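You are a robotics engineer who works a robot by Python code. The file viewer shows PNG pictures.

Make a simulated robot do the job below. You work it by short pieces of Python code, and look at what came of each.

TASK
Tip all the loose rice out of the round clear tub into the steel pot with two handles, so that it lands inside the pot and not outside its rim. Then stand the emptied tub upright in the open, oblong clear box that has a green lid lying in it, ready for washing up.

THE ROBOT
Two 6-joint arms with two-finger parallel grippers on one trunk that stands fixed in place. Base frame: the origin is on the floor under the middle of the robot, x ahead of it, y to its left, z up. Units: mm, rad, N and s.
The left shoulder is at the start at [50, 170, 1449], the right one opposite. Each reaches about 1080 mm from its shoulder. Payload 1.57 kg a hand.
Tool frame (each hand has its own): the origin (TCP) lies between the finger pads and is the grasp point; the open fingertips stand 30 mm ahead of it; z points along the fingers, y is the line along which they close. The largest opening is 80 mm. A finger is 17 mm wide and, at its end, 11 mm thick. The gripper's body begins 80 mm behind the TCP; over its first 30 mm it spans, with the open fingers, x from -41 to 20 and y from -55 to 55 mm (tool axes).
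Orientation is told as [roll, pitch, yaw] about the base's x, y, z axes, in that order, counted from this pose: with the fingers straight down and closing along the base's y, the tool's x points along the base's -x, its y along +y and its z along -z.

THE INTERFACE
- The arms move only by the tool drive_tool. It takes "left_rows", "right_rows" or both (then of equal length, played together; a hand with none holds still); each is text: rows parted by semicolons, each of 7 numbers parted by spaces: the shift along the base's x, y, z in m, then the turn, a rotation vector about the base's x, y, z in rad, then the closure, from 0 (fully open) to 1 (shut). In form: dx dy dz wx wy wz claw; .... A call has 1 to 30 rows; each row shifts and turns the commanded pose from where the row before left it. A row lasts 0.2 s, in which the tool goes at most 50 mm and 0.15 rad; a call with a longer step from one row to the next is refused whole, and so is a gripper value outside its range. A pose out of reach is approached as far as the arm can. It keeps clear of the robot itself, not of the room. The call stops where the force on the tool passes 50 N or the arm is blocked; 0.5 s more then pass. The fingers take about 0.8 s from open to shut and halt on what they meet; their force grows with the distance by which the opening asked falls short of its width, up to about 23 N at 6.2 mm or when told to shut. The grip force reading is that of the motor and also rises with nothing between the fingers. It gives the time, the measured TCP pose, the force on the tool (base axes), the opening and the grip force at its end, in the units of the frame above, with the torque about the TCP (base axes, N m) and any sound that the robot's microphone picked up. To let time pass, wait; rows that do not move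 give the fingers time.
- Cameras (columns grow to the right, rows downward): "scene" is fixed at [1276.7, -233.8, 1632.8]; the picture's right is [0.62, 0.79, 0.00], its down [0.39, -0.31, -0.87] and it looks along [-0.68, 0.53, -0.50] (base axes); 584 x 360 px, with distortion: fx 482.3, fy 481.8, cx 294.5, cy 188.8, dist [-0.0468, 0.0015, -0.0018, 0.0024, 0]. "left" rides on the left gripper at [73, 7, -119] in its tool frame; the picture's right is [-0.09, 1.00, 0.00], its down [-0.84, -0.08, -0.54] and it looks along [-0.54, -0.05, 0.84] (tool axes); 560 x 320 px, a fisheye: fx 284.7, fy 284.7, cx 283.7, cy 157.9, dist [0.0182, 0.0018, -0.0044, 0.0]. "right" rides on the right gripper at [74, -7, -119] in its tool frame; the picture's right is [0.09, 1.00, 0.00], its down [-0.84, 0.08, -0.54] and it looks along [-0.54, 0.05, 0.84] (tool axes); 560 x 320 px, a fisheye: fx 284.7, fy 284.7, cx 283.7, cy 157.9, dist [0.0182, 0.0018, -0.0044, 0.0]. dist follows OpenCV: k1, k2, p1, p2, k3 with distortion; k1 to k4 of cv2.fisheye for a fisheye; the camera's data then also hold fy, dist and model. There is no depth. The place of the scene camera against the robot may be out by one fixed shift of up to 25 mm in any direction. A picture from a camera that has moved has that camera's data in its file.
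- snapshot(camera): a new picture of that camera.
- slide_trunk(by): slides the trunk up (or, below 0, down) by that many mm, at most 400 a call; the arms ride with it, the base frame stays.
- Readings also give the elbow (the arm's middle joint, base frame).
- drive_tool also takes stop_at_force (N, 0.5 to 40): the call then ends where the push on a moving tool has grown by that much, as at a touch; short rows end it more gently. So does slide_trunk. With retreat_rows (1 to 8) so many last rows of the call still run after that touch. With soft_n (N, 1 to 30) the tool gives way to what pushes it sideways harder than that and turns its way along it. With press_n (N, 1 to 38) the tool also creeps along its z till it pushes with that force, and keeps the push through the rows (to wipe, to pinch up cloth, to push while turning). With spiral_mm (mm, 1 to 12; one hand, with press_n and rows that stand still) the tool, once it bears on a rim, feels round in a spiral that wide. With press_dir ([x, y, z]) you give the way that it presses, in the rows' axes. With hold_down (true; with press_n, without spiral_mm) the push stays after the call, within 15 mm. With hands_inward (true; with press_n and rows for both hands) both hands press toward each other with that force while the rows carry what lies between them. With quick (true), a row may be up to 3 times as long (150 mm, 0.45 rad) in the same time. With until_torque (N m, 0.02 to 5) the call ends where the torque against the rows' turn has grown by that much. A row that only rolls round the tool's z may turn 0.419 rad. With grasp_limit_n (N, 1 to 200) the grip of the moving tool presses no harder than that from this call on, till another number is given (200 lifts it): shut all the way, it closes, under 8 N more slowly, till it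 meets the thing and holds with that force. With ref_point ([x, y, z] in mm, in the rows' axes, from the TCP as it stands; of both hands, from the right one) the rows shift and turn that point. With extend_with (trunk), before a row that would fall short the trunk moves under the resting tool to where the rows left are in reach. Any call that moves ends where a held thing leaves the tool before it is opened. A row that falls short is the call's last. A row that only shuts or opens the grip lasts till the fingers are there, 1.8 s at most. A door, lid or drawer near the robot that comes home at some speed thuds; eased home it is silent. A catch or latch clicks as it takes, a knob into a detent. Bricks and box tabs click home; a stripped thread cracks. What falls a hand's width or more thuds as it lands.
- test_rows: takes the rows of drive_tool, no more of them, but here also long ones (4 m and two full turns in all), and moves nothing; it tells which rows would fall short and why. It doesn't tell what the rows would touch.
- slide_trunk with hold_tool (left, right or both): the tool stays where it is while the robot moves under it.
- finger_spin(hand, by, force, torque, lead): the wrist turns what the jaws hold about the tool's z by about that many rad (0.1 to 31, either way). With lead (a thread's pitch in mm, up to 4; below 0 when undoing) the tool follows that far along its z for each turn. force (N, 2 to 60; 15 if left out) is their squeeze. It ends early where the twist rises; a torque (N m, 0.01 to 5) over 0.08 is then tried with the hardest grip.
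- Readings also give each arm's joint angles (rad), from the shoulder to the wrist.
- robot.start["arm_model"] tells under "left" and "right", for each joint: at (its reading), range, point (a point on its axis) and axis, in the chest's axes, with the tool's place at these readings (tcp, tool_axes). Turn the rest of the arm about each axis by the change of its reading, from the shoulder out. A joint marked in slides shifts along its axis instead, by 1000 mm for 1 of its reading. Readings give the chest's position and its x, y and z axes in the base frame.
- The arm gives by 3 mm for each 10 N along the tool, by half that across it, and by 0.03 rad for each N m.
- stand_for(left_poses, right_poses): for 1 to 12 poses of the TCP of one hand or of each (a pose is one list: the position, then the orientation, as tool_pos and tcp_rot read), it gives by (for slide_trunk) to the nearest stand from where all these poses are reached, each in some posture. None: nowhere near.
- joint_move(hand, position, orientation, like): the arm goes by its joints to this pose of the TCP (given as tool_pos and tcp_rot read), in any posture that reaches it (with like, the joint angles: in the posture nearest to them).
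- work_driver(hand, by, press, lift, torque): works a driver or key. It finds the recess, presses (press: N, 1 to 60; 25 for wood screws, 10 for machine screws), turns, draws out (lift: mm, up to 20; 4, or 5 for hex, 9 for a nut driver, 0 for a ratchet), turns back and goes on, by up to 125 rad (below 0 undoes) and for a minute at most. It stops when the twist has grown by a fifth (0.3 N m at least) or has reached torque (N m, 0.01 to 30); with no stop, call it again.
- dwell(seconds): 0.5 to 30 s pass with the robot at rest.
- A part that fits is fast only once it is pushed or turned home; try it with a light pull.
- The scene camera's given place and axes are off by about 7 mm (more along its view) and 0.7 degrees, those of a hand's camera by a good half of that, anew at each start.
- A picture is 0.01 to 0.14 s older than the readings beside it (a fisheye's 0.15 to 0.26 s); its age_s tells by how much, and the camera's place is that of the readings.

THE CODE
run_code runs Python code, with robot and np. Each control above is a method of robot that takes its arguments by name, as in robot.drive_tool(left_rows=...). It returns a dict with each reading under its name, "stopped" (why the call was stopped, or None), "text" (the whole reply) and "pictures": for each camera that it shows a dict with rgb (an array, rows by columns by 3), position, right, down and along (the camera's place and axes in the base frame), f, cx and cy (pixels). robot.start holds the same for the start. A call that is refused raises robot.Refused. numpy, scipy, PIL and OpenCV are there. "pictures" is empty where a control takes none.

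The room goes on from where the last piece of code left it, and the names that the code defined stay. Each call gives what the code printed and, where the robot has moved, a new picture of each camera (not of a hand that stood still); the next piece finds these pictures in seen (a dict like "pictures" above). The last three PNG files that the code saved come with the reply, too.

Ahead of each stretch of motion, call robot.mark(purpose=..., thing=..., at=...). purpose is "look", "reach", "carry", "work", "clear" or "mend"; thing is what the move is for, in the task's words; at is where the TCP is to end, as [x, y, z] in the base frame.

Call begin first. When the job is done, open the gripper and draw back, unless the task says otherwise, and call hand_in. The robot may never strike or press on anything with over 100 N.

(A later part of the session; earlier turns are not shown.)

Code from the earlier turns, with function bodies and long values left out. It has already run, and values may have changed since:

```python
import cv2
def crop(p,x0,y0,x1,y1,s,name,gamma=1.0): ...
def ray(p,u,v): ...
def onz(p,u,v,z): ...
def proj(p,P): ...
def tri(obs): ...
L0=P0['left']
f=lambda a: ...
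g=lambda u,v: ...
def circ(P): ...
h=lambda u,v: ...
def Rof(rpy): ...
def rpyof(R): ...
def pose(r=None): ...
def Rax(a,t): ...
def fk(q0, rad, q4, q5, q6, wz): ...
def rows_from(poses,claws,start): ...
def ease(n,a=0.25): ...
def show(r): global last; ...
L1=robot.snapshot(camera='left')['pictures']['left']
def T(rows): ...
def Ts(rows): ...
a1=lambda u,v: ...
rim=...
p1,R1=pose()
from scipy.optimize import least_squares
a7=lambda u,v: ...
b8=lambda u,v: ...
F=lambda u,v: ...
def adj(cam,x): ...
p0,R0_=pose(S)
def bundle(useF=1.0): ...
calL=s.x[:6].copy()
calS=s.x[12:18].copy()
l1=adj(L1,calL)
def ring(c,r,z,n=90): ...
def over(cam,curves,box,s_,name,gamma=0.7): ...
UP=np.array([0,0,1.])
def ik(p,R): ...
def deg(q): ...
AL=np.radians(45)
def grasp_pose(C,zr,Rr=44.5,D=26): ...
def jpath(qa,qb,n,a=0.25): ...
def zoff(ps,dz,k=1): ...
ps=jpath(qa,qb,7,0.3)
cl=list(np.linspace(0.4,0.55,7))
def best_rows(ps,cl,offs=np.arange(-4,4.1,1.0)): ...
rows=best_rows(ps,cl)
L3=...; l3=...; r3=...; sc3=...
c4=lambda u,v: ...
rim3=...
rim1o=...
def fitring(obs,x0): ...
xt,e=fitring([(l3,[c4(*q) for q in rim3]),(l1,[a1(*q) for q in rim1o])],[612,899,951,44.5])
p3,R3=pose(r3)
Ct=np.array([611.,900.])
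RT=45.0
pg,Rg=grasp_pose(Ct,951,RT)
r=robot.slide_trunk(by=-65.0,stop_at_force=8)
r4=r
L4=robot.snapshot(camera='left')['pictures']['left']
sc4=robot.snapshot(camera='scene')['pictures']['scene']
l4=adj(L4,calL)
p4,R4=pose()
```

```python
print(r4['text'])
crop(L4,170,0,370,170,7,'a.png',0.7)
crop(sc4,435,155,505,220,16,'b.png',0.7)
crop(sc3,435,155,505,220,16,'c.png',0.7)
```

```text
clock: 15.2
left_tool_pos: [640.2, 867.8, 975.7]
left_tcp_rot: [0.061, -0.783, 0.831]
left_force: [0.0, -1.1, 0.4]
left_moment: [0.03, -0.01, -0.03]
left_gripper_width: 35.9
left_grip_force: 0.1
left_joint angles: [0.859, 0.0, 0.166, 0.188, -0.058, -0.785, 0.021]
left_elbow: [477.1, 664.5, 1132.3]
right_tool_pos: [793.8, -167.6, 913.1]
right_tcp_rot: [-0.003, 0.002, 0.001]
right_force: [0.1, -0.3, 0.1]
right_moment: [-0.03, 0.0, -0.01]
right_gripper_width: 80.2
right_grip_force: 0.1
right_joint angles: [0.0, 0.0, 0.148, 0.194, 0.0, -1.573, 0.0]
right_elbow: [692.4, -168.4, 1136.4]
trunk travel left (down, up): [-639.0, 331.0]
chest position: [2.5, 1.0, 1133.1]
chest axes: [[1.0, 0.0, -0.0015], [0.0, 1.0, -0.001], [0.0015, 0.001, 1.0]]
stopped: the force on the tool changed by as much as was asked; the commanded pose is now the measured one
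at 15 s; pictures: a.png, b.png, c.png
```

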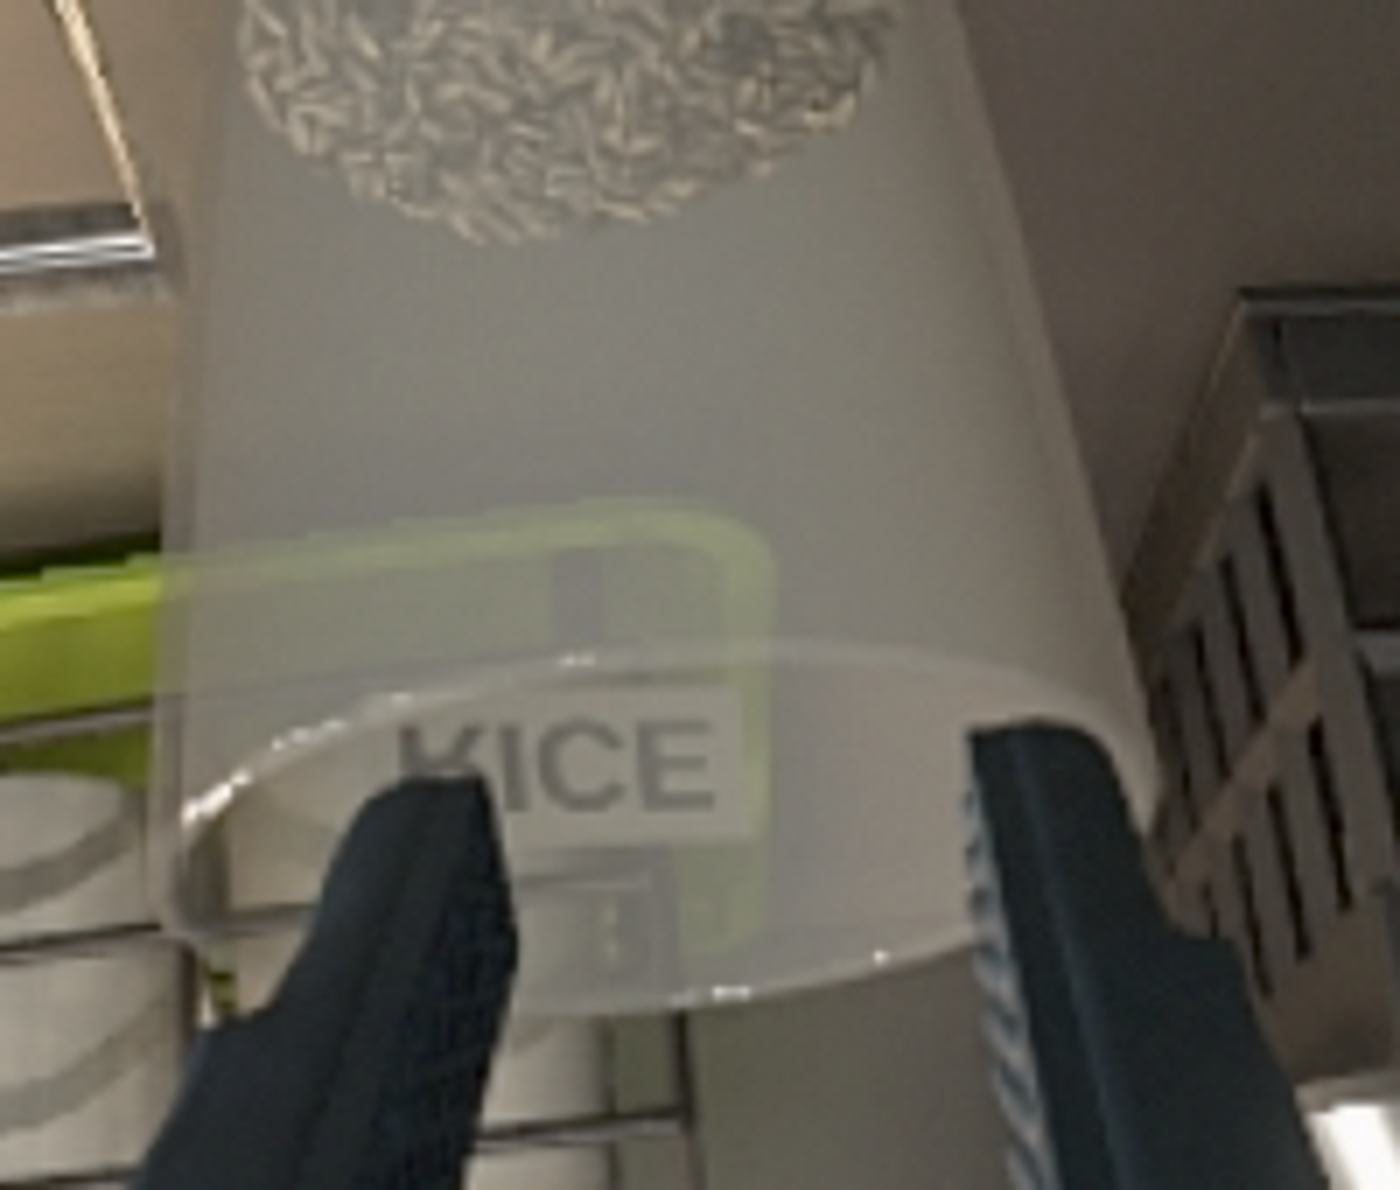

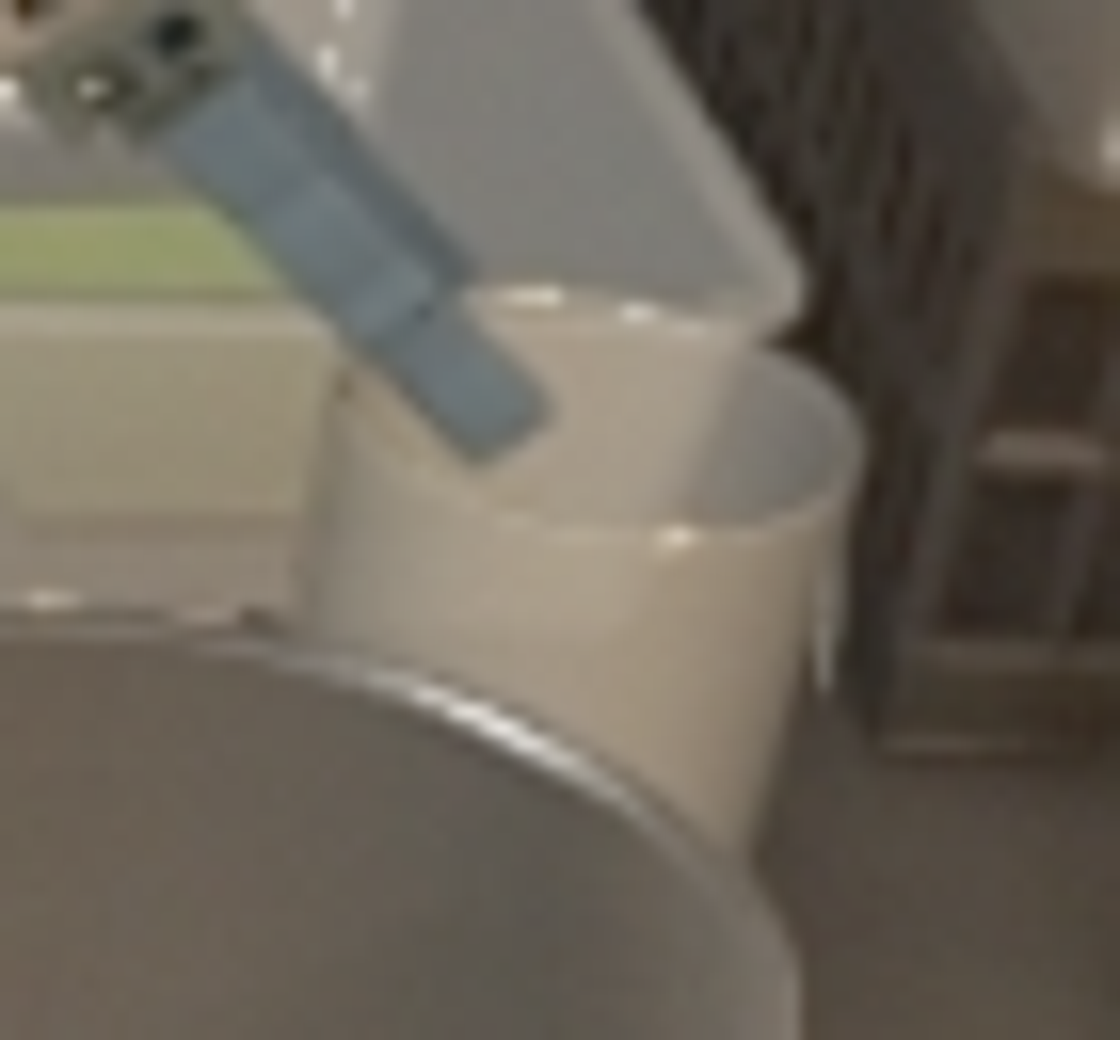

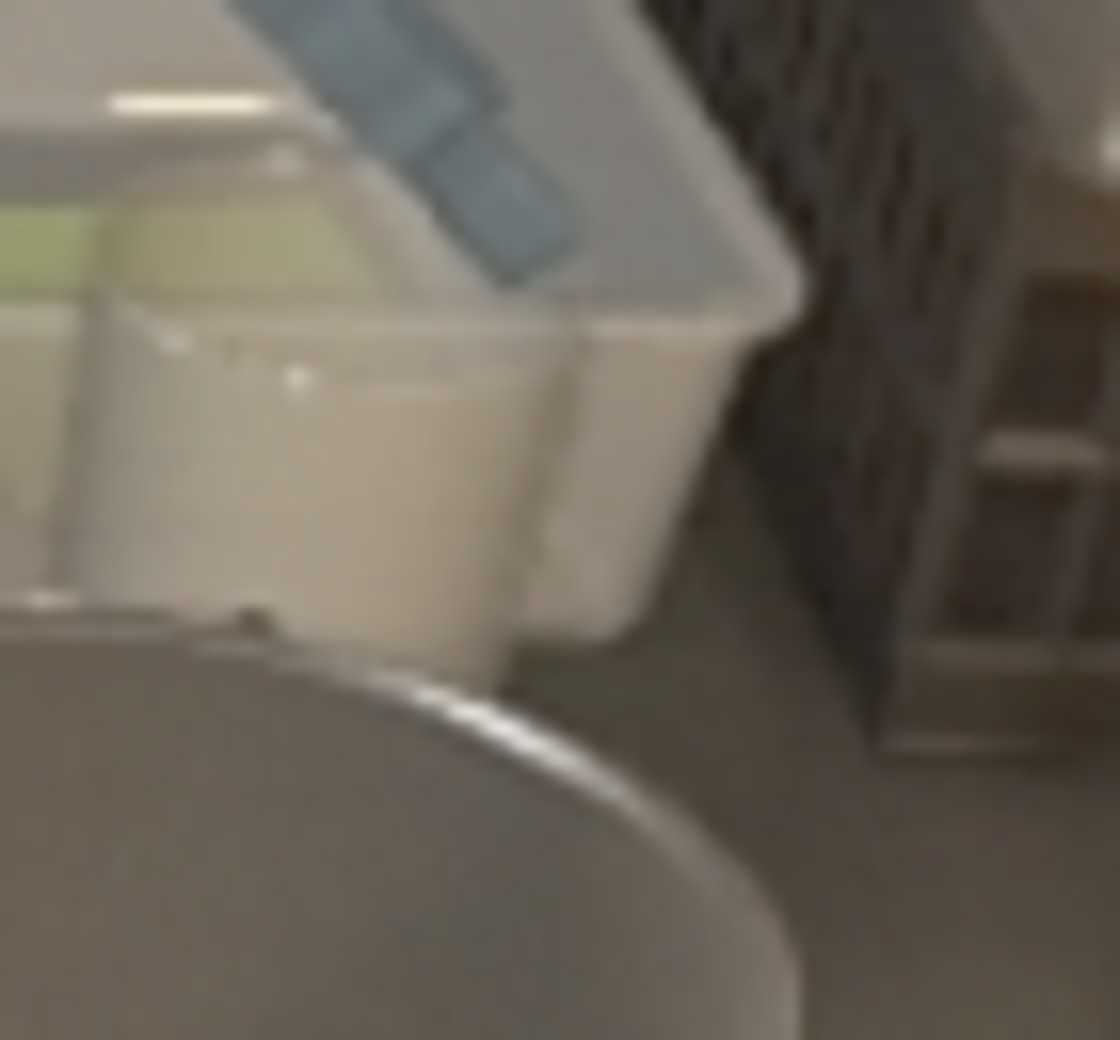

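```python
d7=lambda u,v:(170+(u+.5)/7-.5,(v+.5)/7-.5)
e16=lambda u,v:(435+(u+.5)/16-.5,155+(v+.5)/16-.5)
rim4=[(160,880),(185,805),(280,733),(400,688),(575,648),(780,638),(950,655),(1080,700),(1150,770),(600,1017),(730,1002),(880,968),(185,935)]
rim4s=[(540,290),(640,305),(760,342),(840,390),(866,440),(840,495),(770,530),(680,542),(560,532),(450,490)]
s4=adj(sc4,calS)
print(fitring([(l4,[d7(*q) for q in rim4])],[660,890,951,45]))
xt,e=fitring([(l4,[d7(*q) for q in rim4]),(s4,[e16(*q) for q in rim4s])],[660,890,951,45]);print(xt,e)
for z in (948,951,954): print(z,circ([onz(l4,*d7(*q),z) for q in rim4]))
over(l4,[ring(xt[:2],xt[3],xt[2]),ring(xt[:2],39.5,820),ring(xt[:2],42.3,885),ring(xt[:2],38,835)],(170,0,370,170),7,'a.png')
over(s4,[ring(xt[:2],xt[3],xt[2]),ring(xt[:2],39.5,820),ring(xt[:2],42.3,885)],(435,155,505,220),16,'b.png')
p4=(p4+L4['position']-R4@[73,7,-118.5])/2
for y_ in (-29,-18,18,29):
    for z_ in (30,15,0):
        q=p4+R4@[8.5,y_,z_];print(y_,z_,q,np.hypot(*(q[:2]-xt[:2])))
L4b=robot.snapshot(camera='left')['pictures']['left']
print(np.abs(cv2.GaussianBlur(L4b['rgb'].astype(float)-L4['rgb'],(5,5),0)).max())
```

```text
(array([ 559.79,  783.93, 1003.95,    4.06]), array([-2.3, -0.7,  0.9,  1. ,  1.7,  0.9,  0.4, -0.8, -1.7,  3. ,  1.2,
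       -2. , -1.5]))
[670.27 891.2  948.99  45.65] [-2.2 -0.7  0.9  1.   1.7  0.9  0.4 -0.8 -1.7  3.   1.1 -2.  -1.4 -0.
 -0.3  0.1  0.5  0.2 -0.3 -0.2 -0.1  0.1 -0.7]
948 (array([672.29, 893.12]), np.float64(46.41445116808899), array([-1.47, -0.47,  0.57,  0.61,  1.06,  0.55,  0.24, -0.54, -1.07,
        1.9 ,  0.72, -1.28, -0.96]))
951 (array([666.26, 887.26]), np.float64(44.14336830196745), array([-1.4 , -0.45,  0.54,  0.58,  1.01,  0.52,  0.23, -0.51, -1.02,
        1.81,  0.69, -1.21, -0.91]))
954 (array([660.22, 881.41]), np.float64(41.872285435839416), array([-1.33, -0.42,  0.51,  0.55,  0.96,  0.5 ,  0.22, -0.49, -0.97,
        1.71,  0.65, -1.15, -0.87]))
-29 30 [670.88 860.8  946.85] 30.400968221828307
-29 15 [664.43 852.39 957.47] 39.24927932067923
-29 0 [657.99 843.97 968.08] 48.80116816079007
-18 30 [662.45 867.86 947.33] 24.619365007095297
-18 15 [656.   859.44 957.94] 34.81827086282066
-18 0 [649.56 851.02 968.55] 45.20256482433082
18 30 [634.86 890.94 948.89] 35.41017754763555
18 15 [628.42 882.52 959.5 ] 42.74416428099777
18 0 [621.97 874.1  970.11] 51.23482716379276
29 30 [626.44 897.99 949.36] 44.36039169018227
29 15 [619.99 889.57 959.97] 50.30843916470008
29 0 [613.55 881.16 970.58] 57.608981762978445
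10.359375
at 15 s; pictures: a.png, b.png
```

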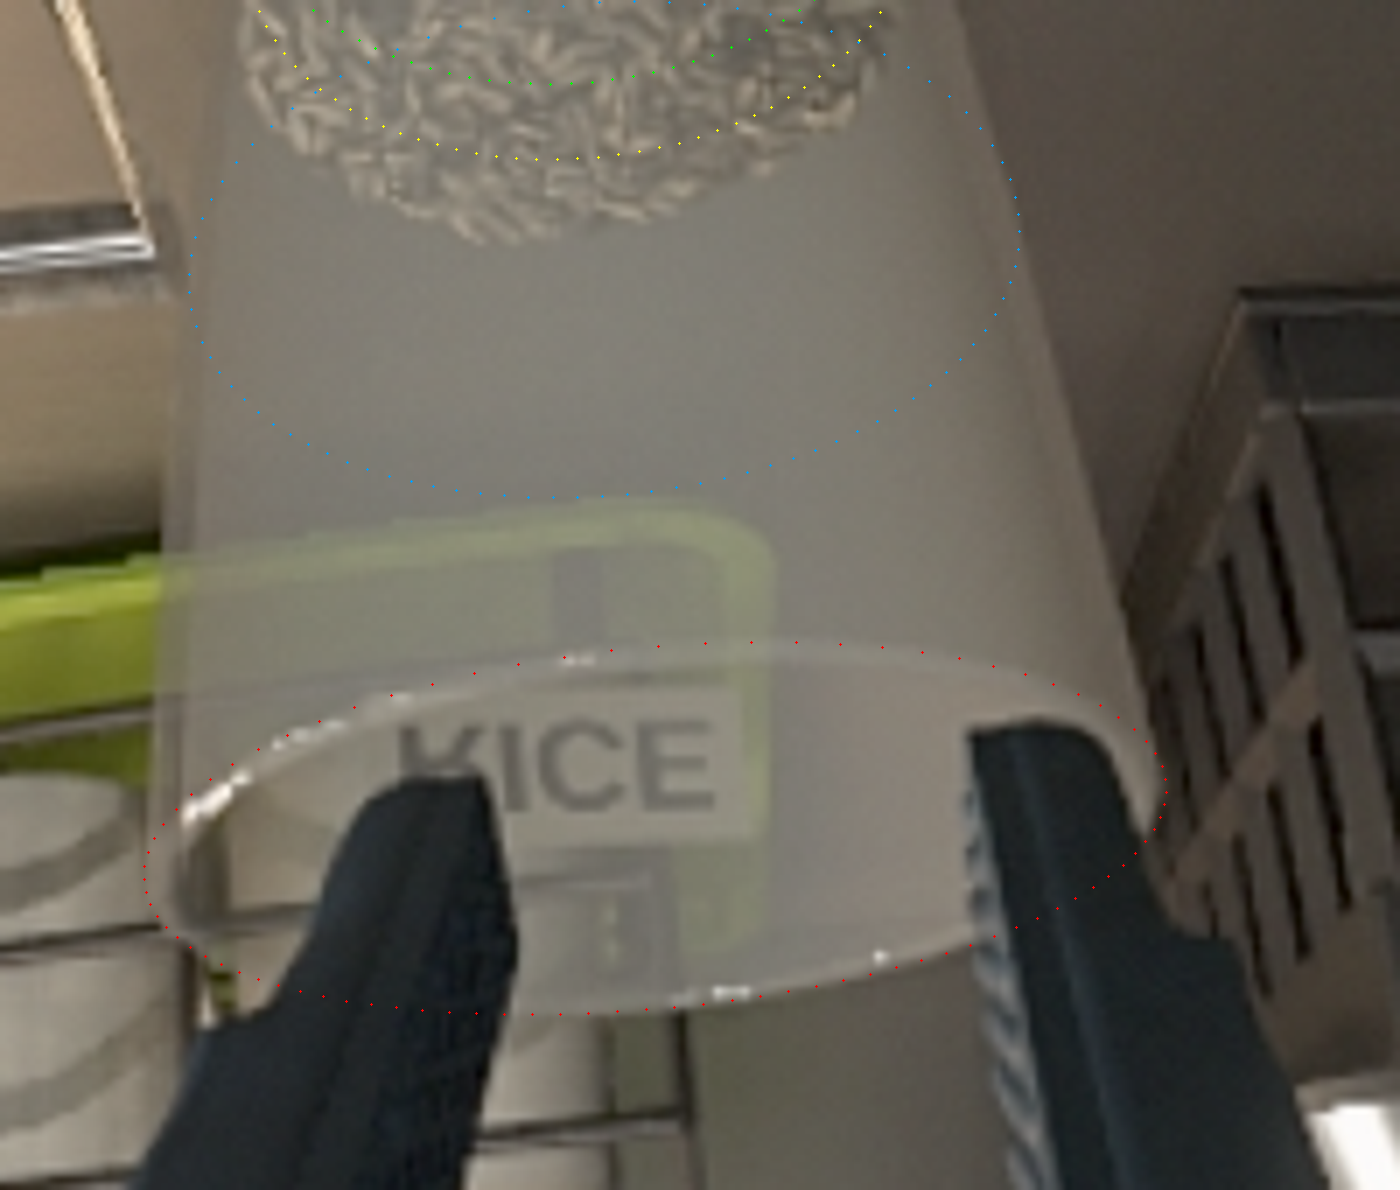

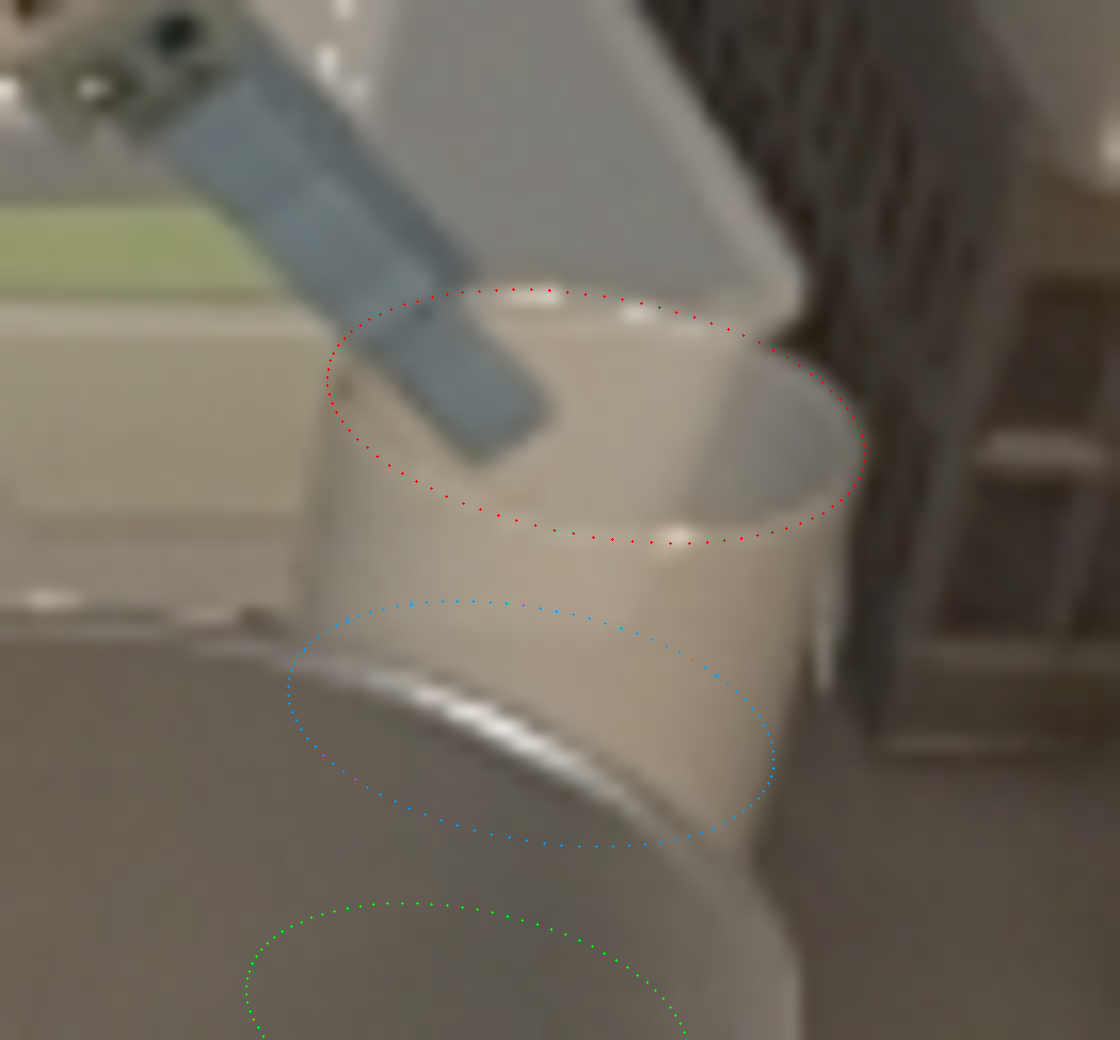

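```python
Ct=np.array([669.3,890.3]);ZR=949.7
pg,Rg=grasp_pose(Ct,ZR,RT);qg=ik(pg,Rg)
qa=ik(*pose());qb=qg.copy();qb[5]=qa[5];print(deg(qa),deg(qb),pg)
n=9;ps=[]
sm=lambda t:(lambda u:u*u*(3-2*u))(np.clip(t,0,1))
for i in range(1,n+1):
    t=i/n
    q=qa+sm((t-0.15)/0.7)*(qb-qa);p_,_=fk(*q)
    b=np.radians(6)*(sm(t/0.3)-sm((t-0.7)/0.3))
    q[3]+=b;q[1]-=220*(np.sin(AL+b)-np.sin(AL))
    ps.append(fk(*q));print(ps[-1][0],ps[-1][0]+ps[-1][1]@[8.5,-18,30])
rows=best_rows(ps,[0.55]*n)
robot.mark(purpose='mend',thing='round clear tub',at=[float(v) for v in ps[-1][0]])
r=robot.drive_tool(left_rows=rows);show(r);r5=r
L5=robot.snapshot(camera='left')['pictures']['left'];sc5=robot.snapshot(camera='scene')['pictures']['scene']
l5=adj(L5,calL)
over(l5,[ring(Ct,RT,ZR),ring(Ct,39.5,820)],(200,0,460,200),5,'a.png')
over(adj(sc5,calS),[ring(Ct,RT,ZR)],(420,130,510,230),10,'b.png')
```

```text
[  49.2  758.4   -3.4  -45.1    1.3 1131.3] [  46.3  788.3   -3.1  -45.     1.2 1131.3] [696.48 857.96 944.9 ]
[640.44 867.61 980.81] [663.64 869.09 953.33]
[642.51 867.05 989.8 ] [666.7  869.53 963.25]
[650.48 865.78 992.79] [675.01 868.4  966.56]
[662.36 863.88 992.83] [686.95 866.22 966.63]
[675.62 861.56 992.89] [700.26 863.59 966.71]
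[687.57 859.28 992.94] [712.25 861.03 966.78]
[695.35 857.79 990.01] [719.75 859.05 963.56]
[696.68 857.77 981.02] [720.06 857.99 953.64]
[696.48 857.96 975.9 ] [719.24 857.57 948.  ]
window [-4.0, -2.0, -1.0, 0.0, 1.0, 2.0]
stopped None
clock 17.8
left_tool_pos [695.2, 856.9, 977.5]
left_tcp_rot [0.054, -0.788, 0.782]
left_force [-0.6, -0.5, -0.1]
left_moment [0.01, -0.01, -0.01]
left_gripper_width 35.9
left_grip_force 0.1
left_joint angles [0.808, 0.0, 0.182, 0.202, -0.051, -0.782, 0.017]
chest position [2.5, 0.9, 1133.1]
at 18 s; pictures: scene, left, a.png, b.png
```

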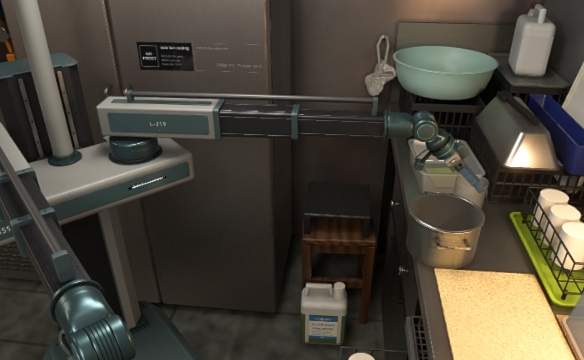

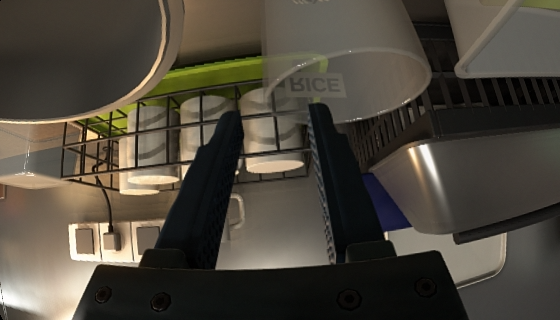

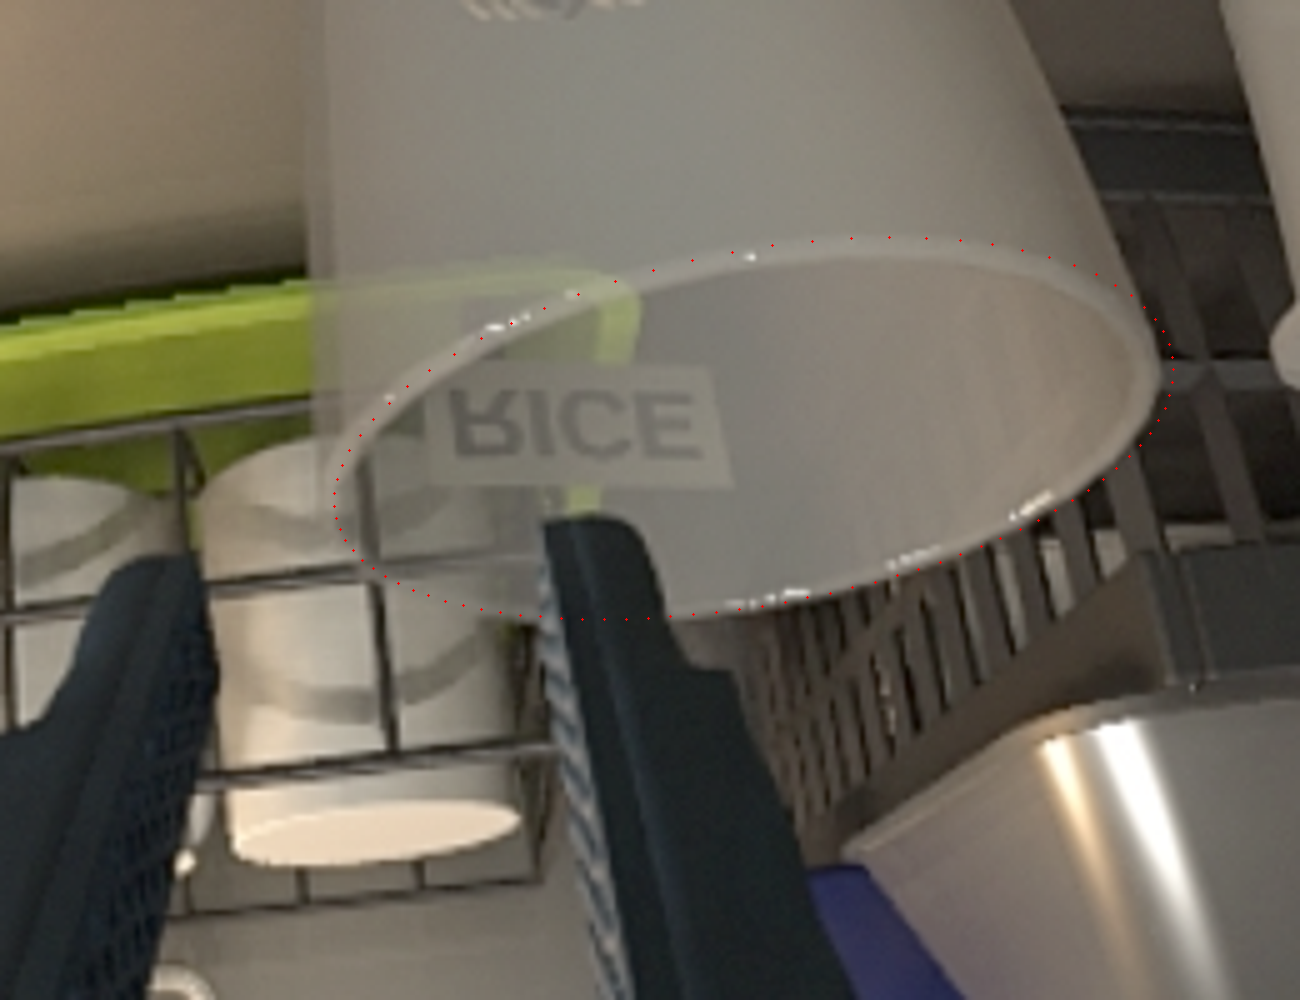

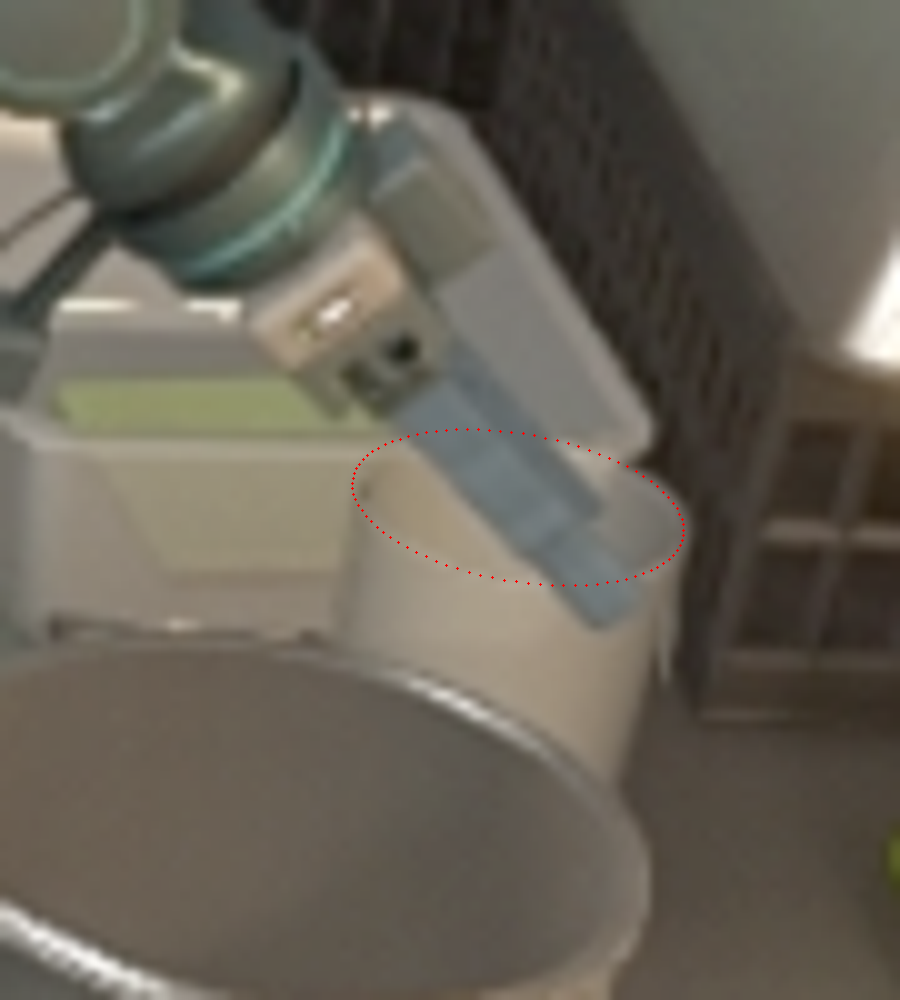

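```python
robot.mark(purpose='reach',thing='round clear tub',at=[float(v) for v in pg])
r=robot.slide_trunk(by=-32.0,stop_at_force=6);show(r);r6=r
L6=robot.snapshot(camera='left')['pictures']['left'];sc6=robot.snapshot(camera='scene')['pictures']['scene']
l6=adj(L6,calL)
over(l6,[ring(Ct,RT,ZR),ring(Ct,39.5,820)],(200,0,460,200),5,'a.png')
over(adj(sc6,calS),[ring(Ct,RT,ZR)],(420,130,510,230),10,'b.png')
p6,R6=pose();print(pg,L6['position']-R6@[73,7,-118.5])
```

```text
stopped None
clock 20.3
left_tool_pos [695.9, 856.4, 944.8]
left_tcp_rot [0.057, -0.789, 0.782]
left_force [-0.1, -0.1, 0.7]
left_moment [-0.05, -0.03, -0.02]
left_gripper_width 35.9
left_grip_force 0.0
left_joint angles [0.808, 0.0, 0.182, 0.202, -0.052, -0.78, 0.019]
chest position [1.0, -0.0, 1101.3]
[696.48 857.96 944.9 ] [697.53 856.24 944.07]
at 20 s; pictures: scene, right, left, a.png, b.png
```

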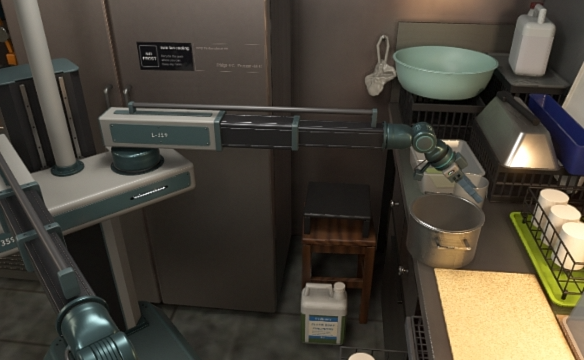

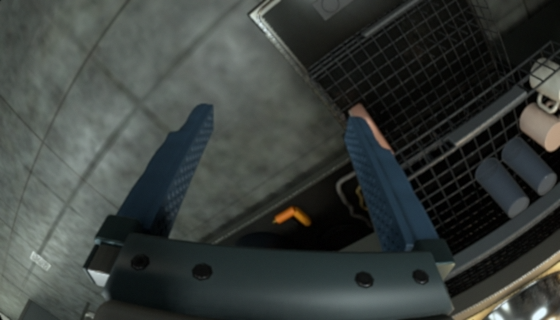

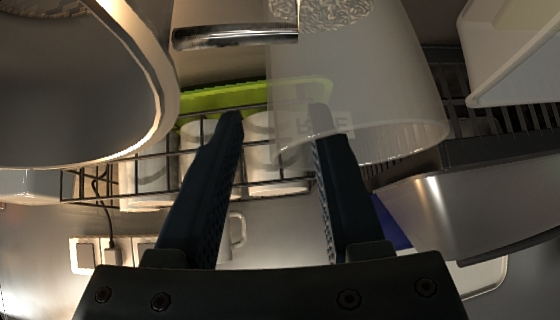

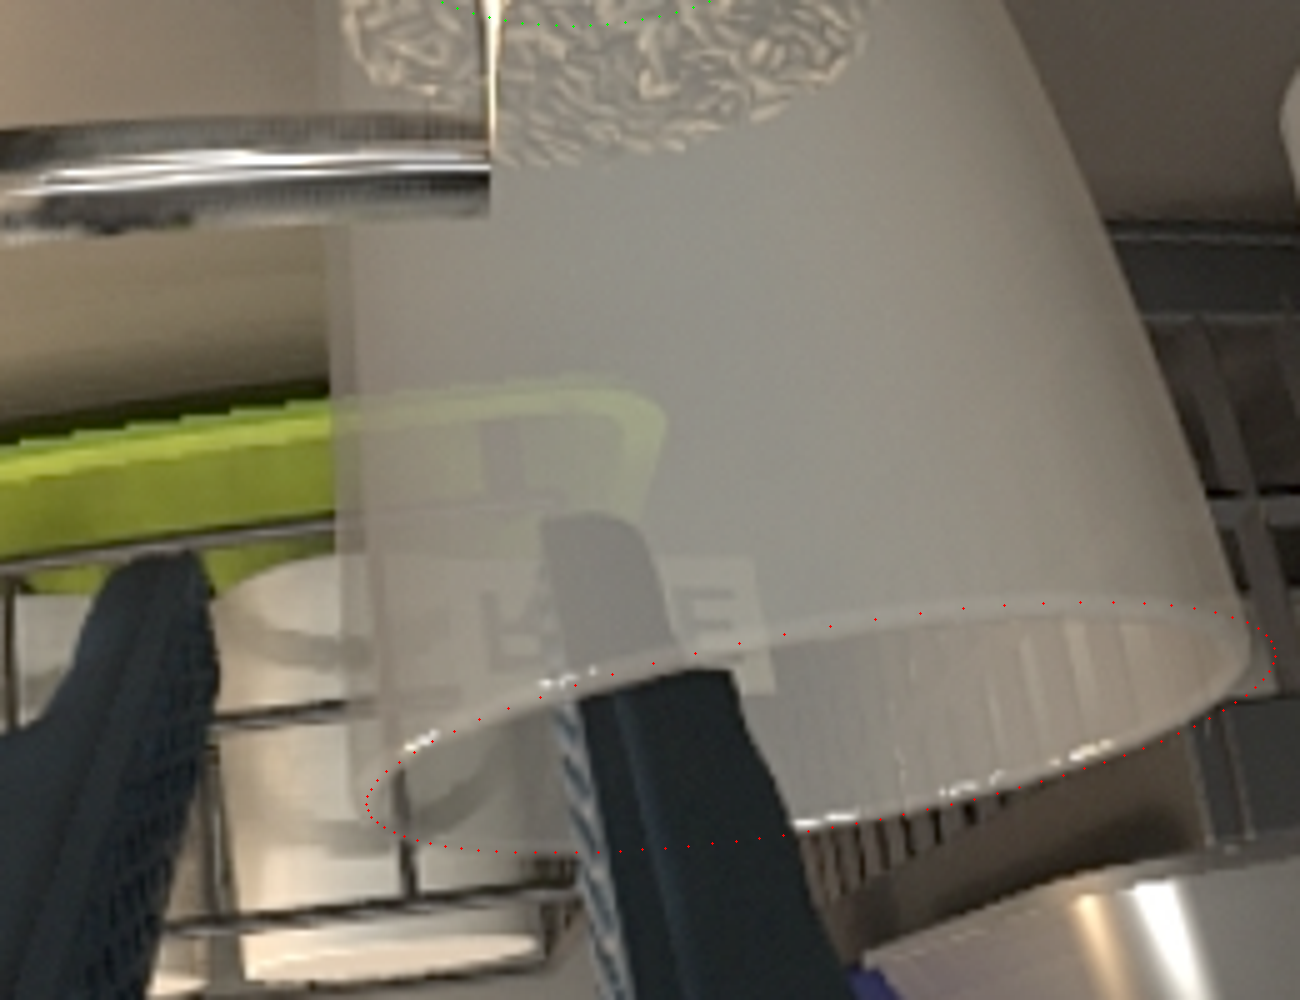

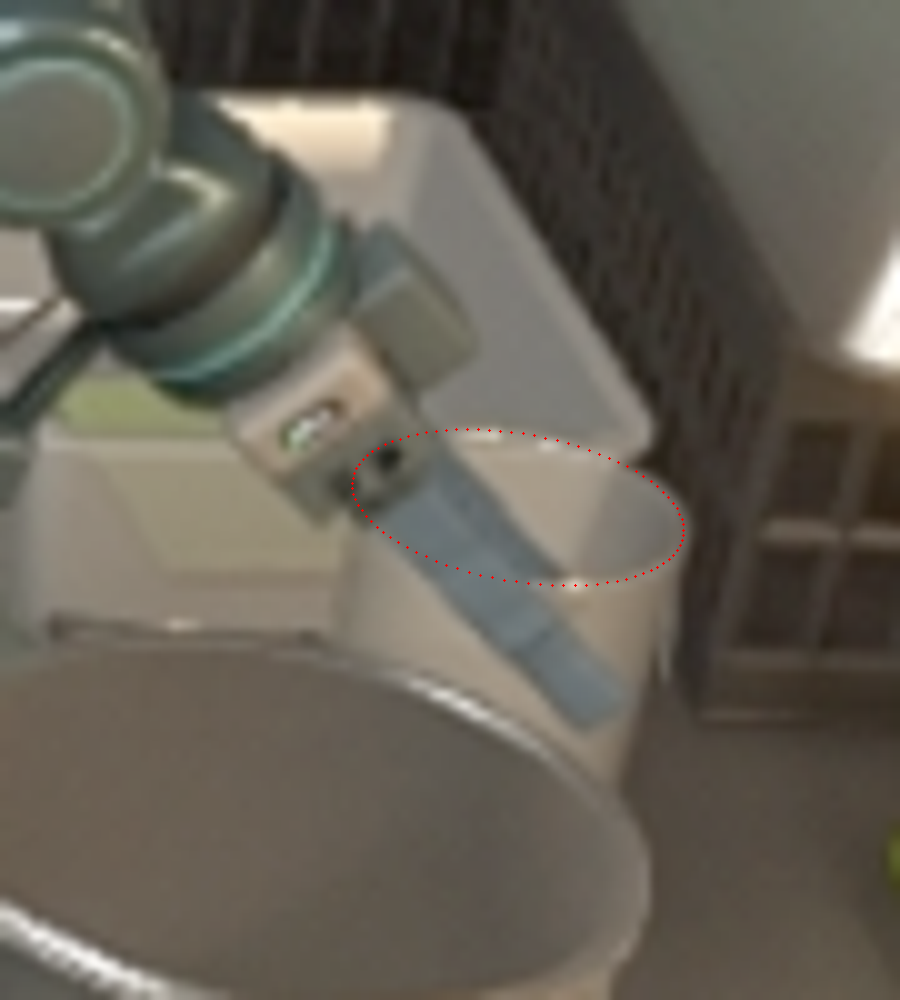

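```python
robot.mark(purpose='reach',thing='round clear tub',at=[float(v) for v in p6])
r=robot.drive_tool(left_rows='0 0 0 0 0 0 0.7;0 0 0 0 0 0 0.85;0 0 0 0 0 0 1;0 0 0 0 0 0 1');show(r);r7=r
L7=robot.snapshot(camera='left')['pictures']['left'];sc7=robot.snapshot(camera='scene')['pictures']['scene']
l7=adj(L7,calL)
over(l7,[ring(Ct,RT,ZR),ring(Ct,39.5,820)],(200,0,460,200),5,'a.png')
over(adj(sc7,calS),[ring(Ct,RT,ZR)],(420,130,510,230),10,'b.png')
```

```text
stopped None
clock 21.8
left_tool_pos [694.8, 857.1, 944.0]
left_tcp_rot [0.061, -0.785, 0.781]
left_force [-0.3, 0.0, 1.1]
left_moment [0.04, 0.04, 0.07]
left_gripper_width 11.1
left_grip_force 22.9
left_joint angles [0.808, 0.0, 0.182, 0.202, -0.056, -0.784, 0.021]
chest position [0.9, -0.0, 1101.5]
at 22 s; pictures: scene, left, a.png, b.png
```

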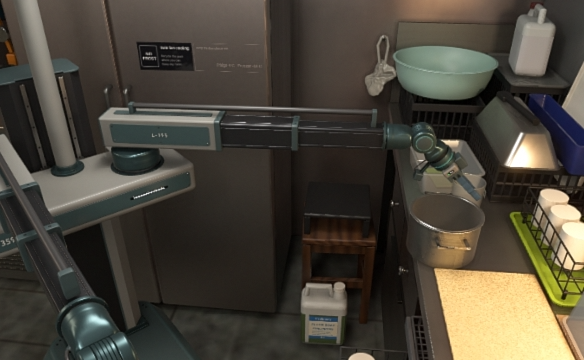

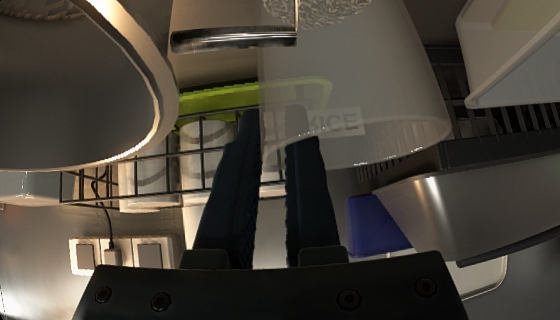

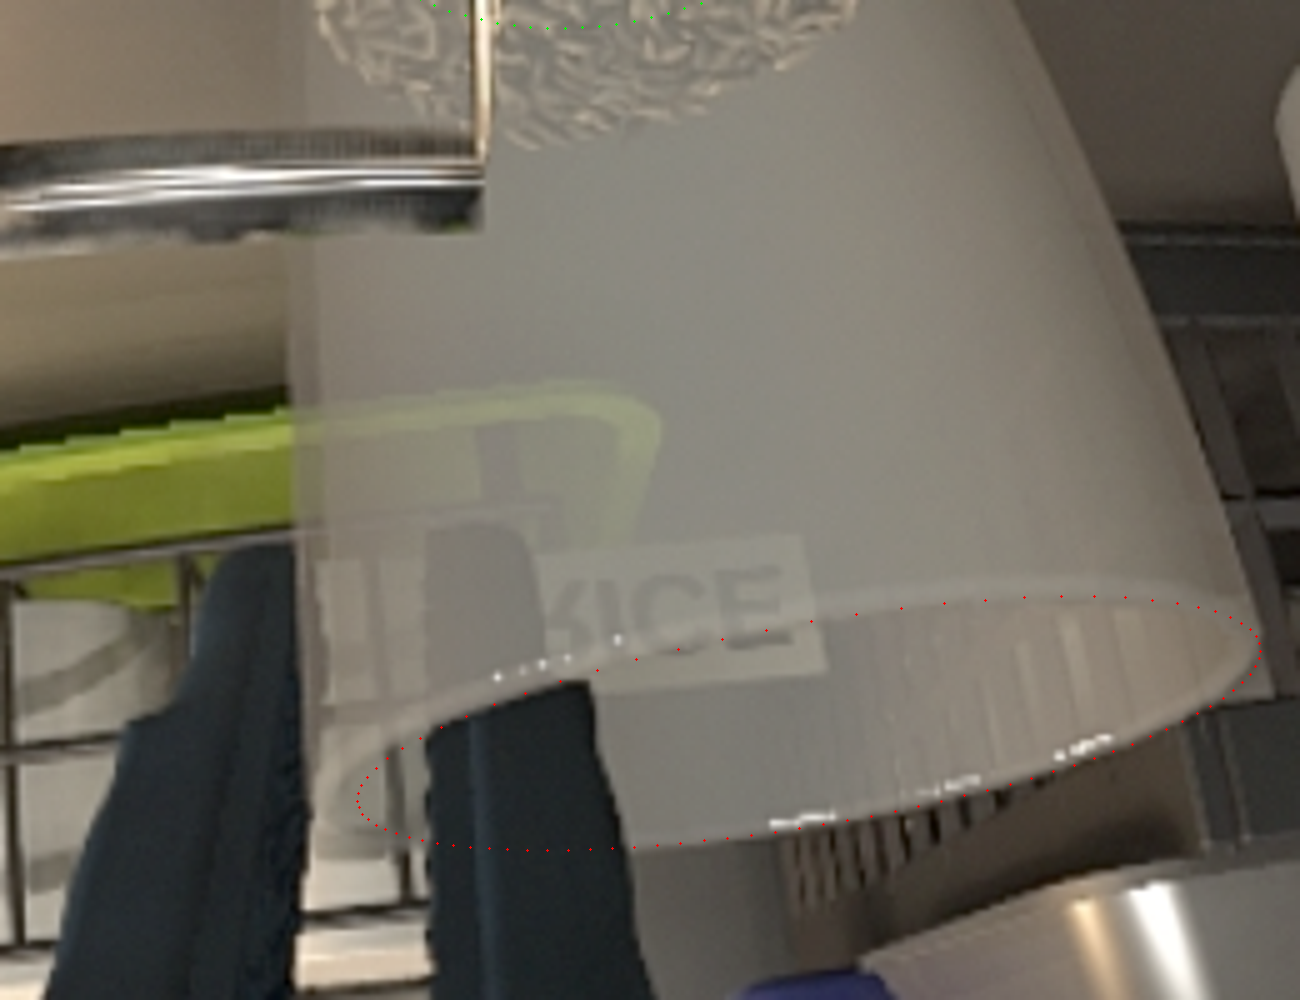

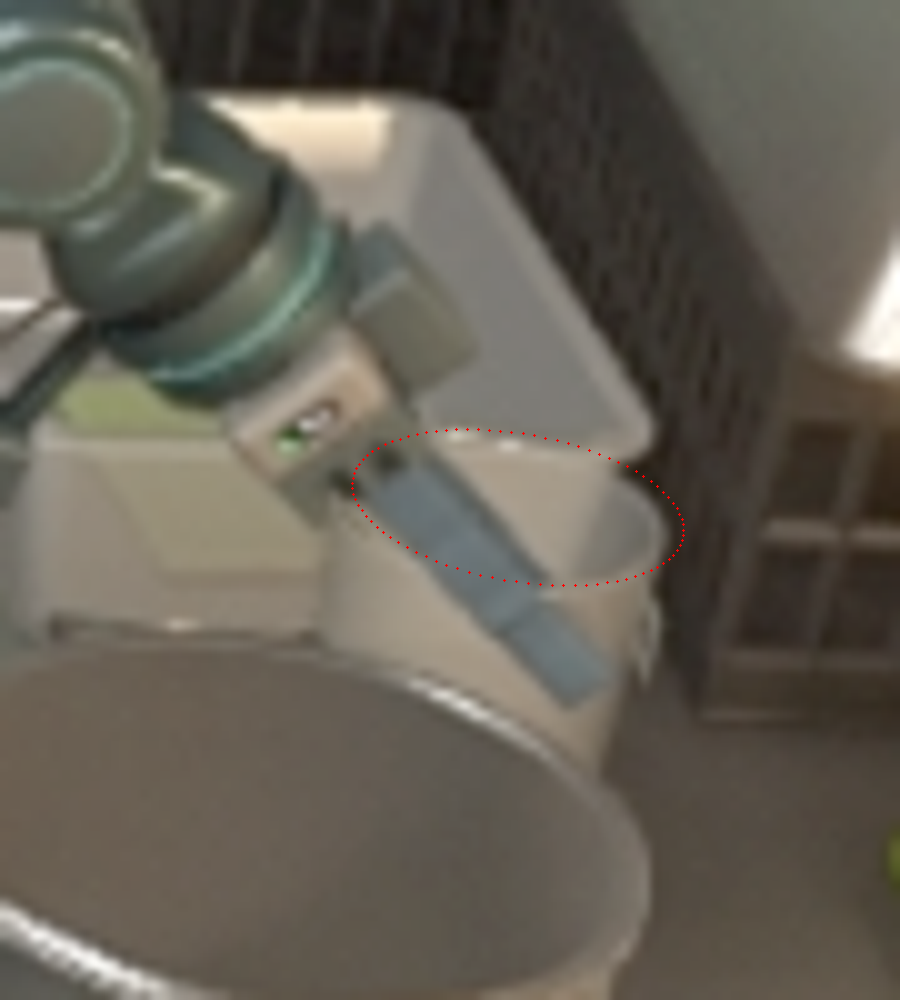

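```python
p7,R7=pose()
robot.mark(purpose='carry',thing='round clear tub',at=[float(v) for v in p7+UP*40])
r=robot.slide_trunk(by=40.0);show(r);r8=r
L8=robot.snapshot(camera='left')['pictures']['left'];sc8=robot.snapshot(camera='scene')['pictures']['scene']
l8=adj(L8,calL)
crop(L8,230,0,470,200,6,'a.png',0.6)
crop(sc8,420,120,510,220,11,'b.png',0.7)
crop(L7,230,0,470,200,6,'c.png',0.6)
```

```text
stopped None
clock 22.9
left_tool_pos [695.8, 856.8, 984.2]
left_tcp_rot [0.055, -0.786, 0.782]
left_force [0.2, -0.2, -2.1]
left_moment [-0.07, 0.0, 0.01]
left_gripper_width 11.1
left_grip_force 23.6
left_joint angles [0.808, 0.0, 0.182, 0.202, -0.051, -0.782, 0.017]
chest position [1.6, 1.4, 1142.2]
at 23 s; pictures: scene, right, left, a.png, b.png, c.png
```

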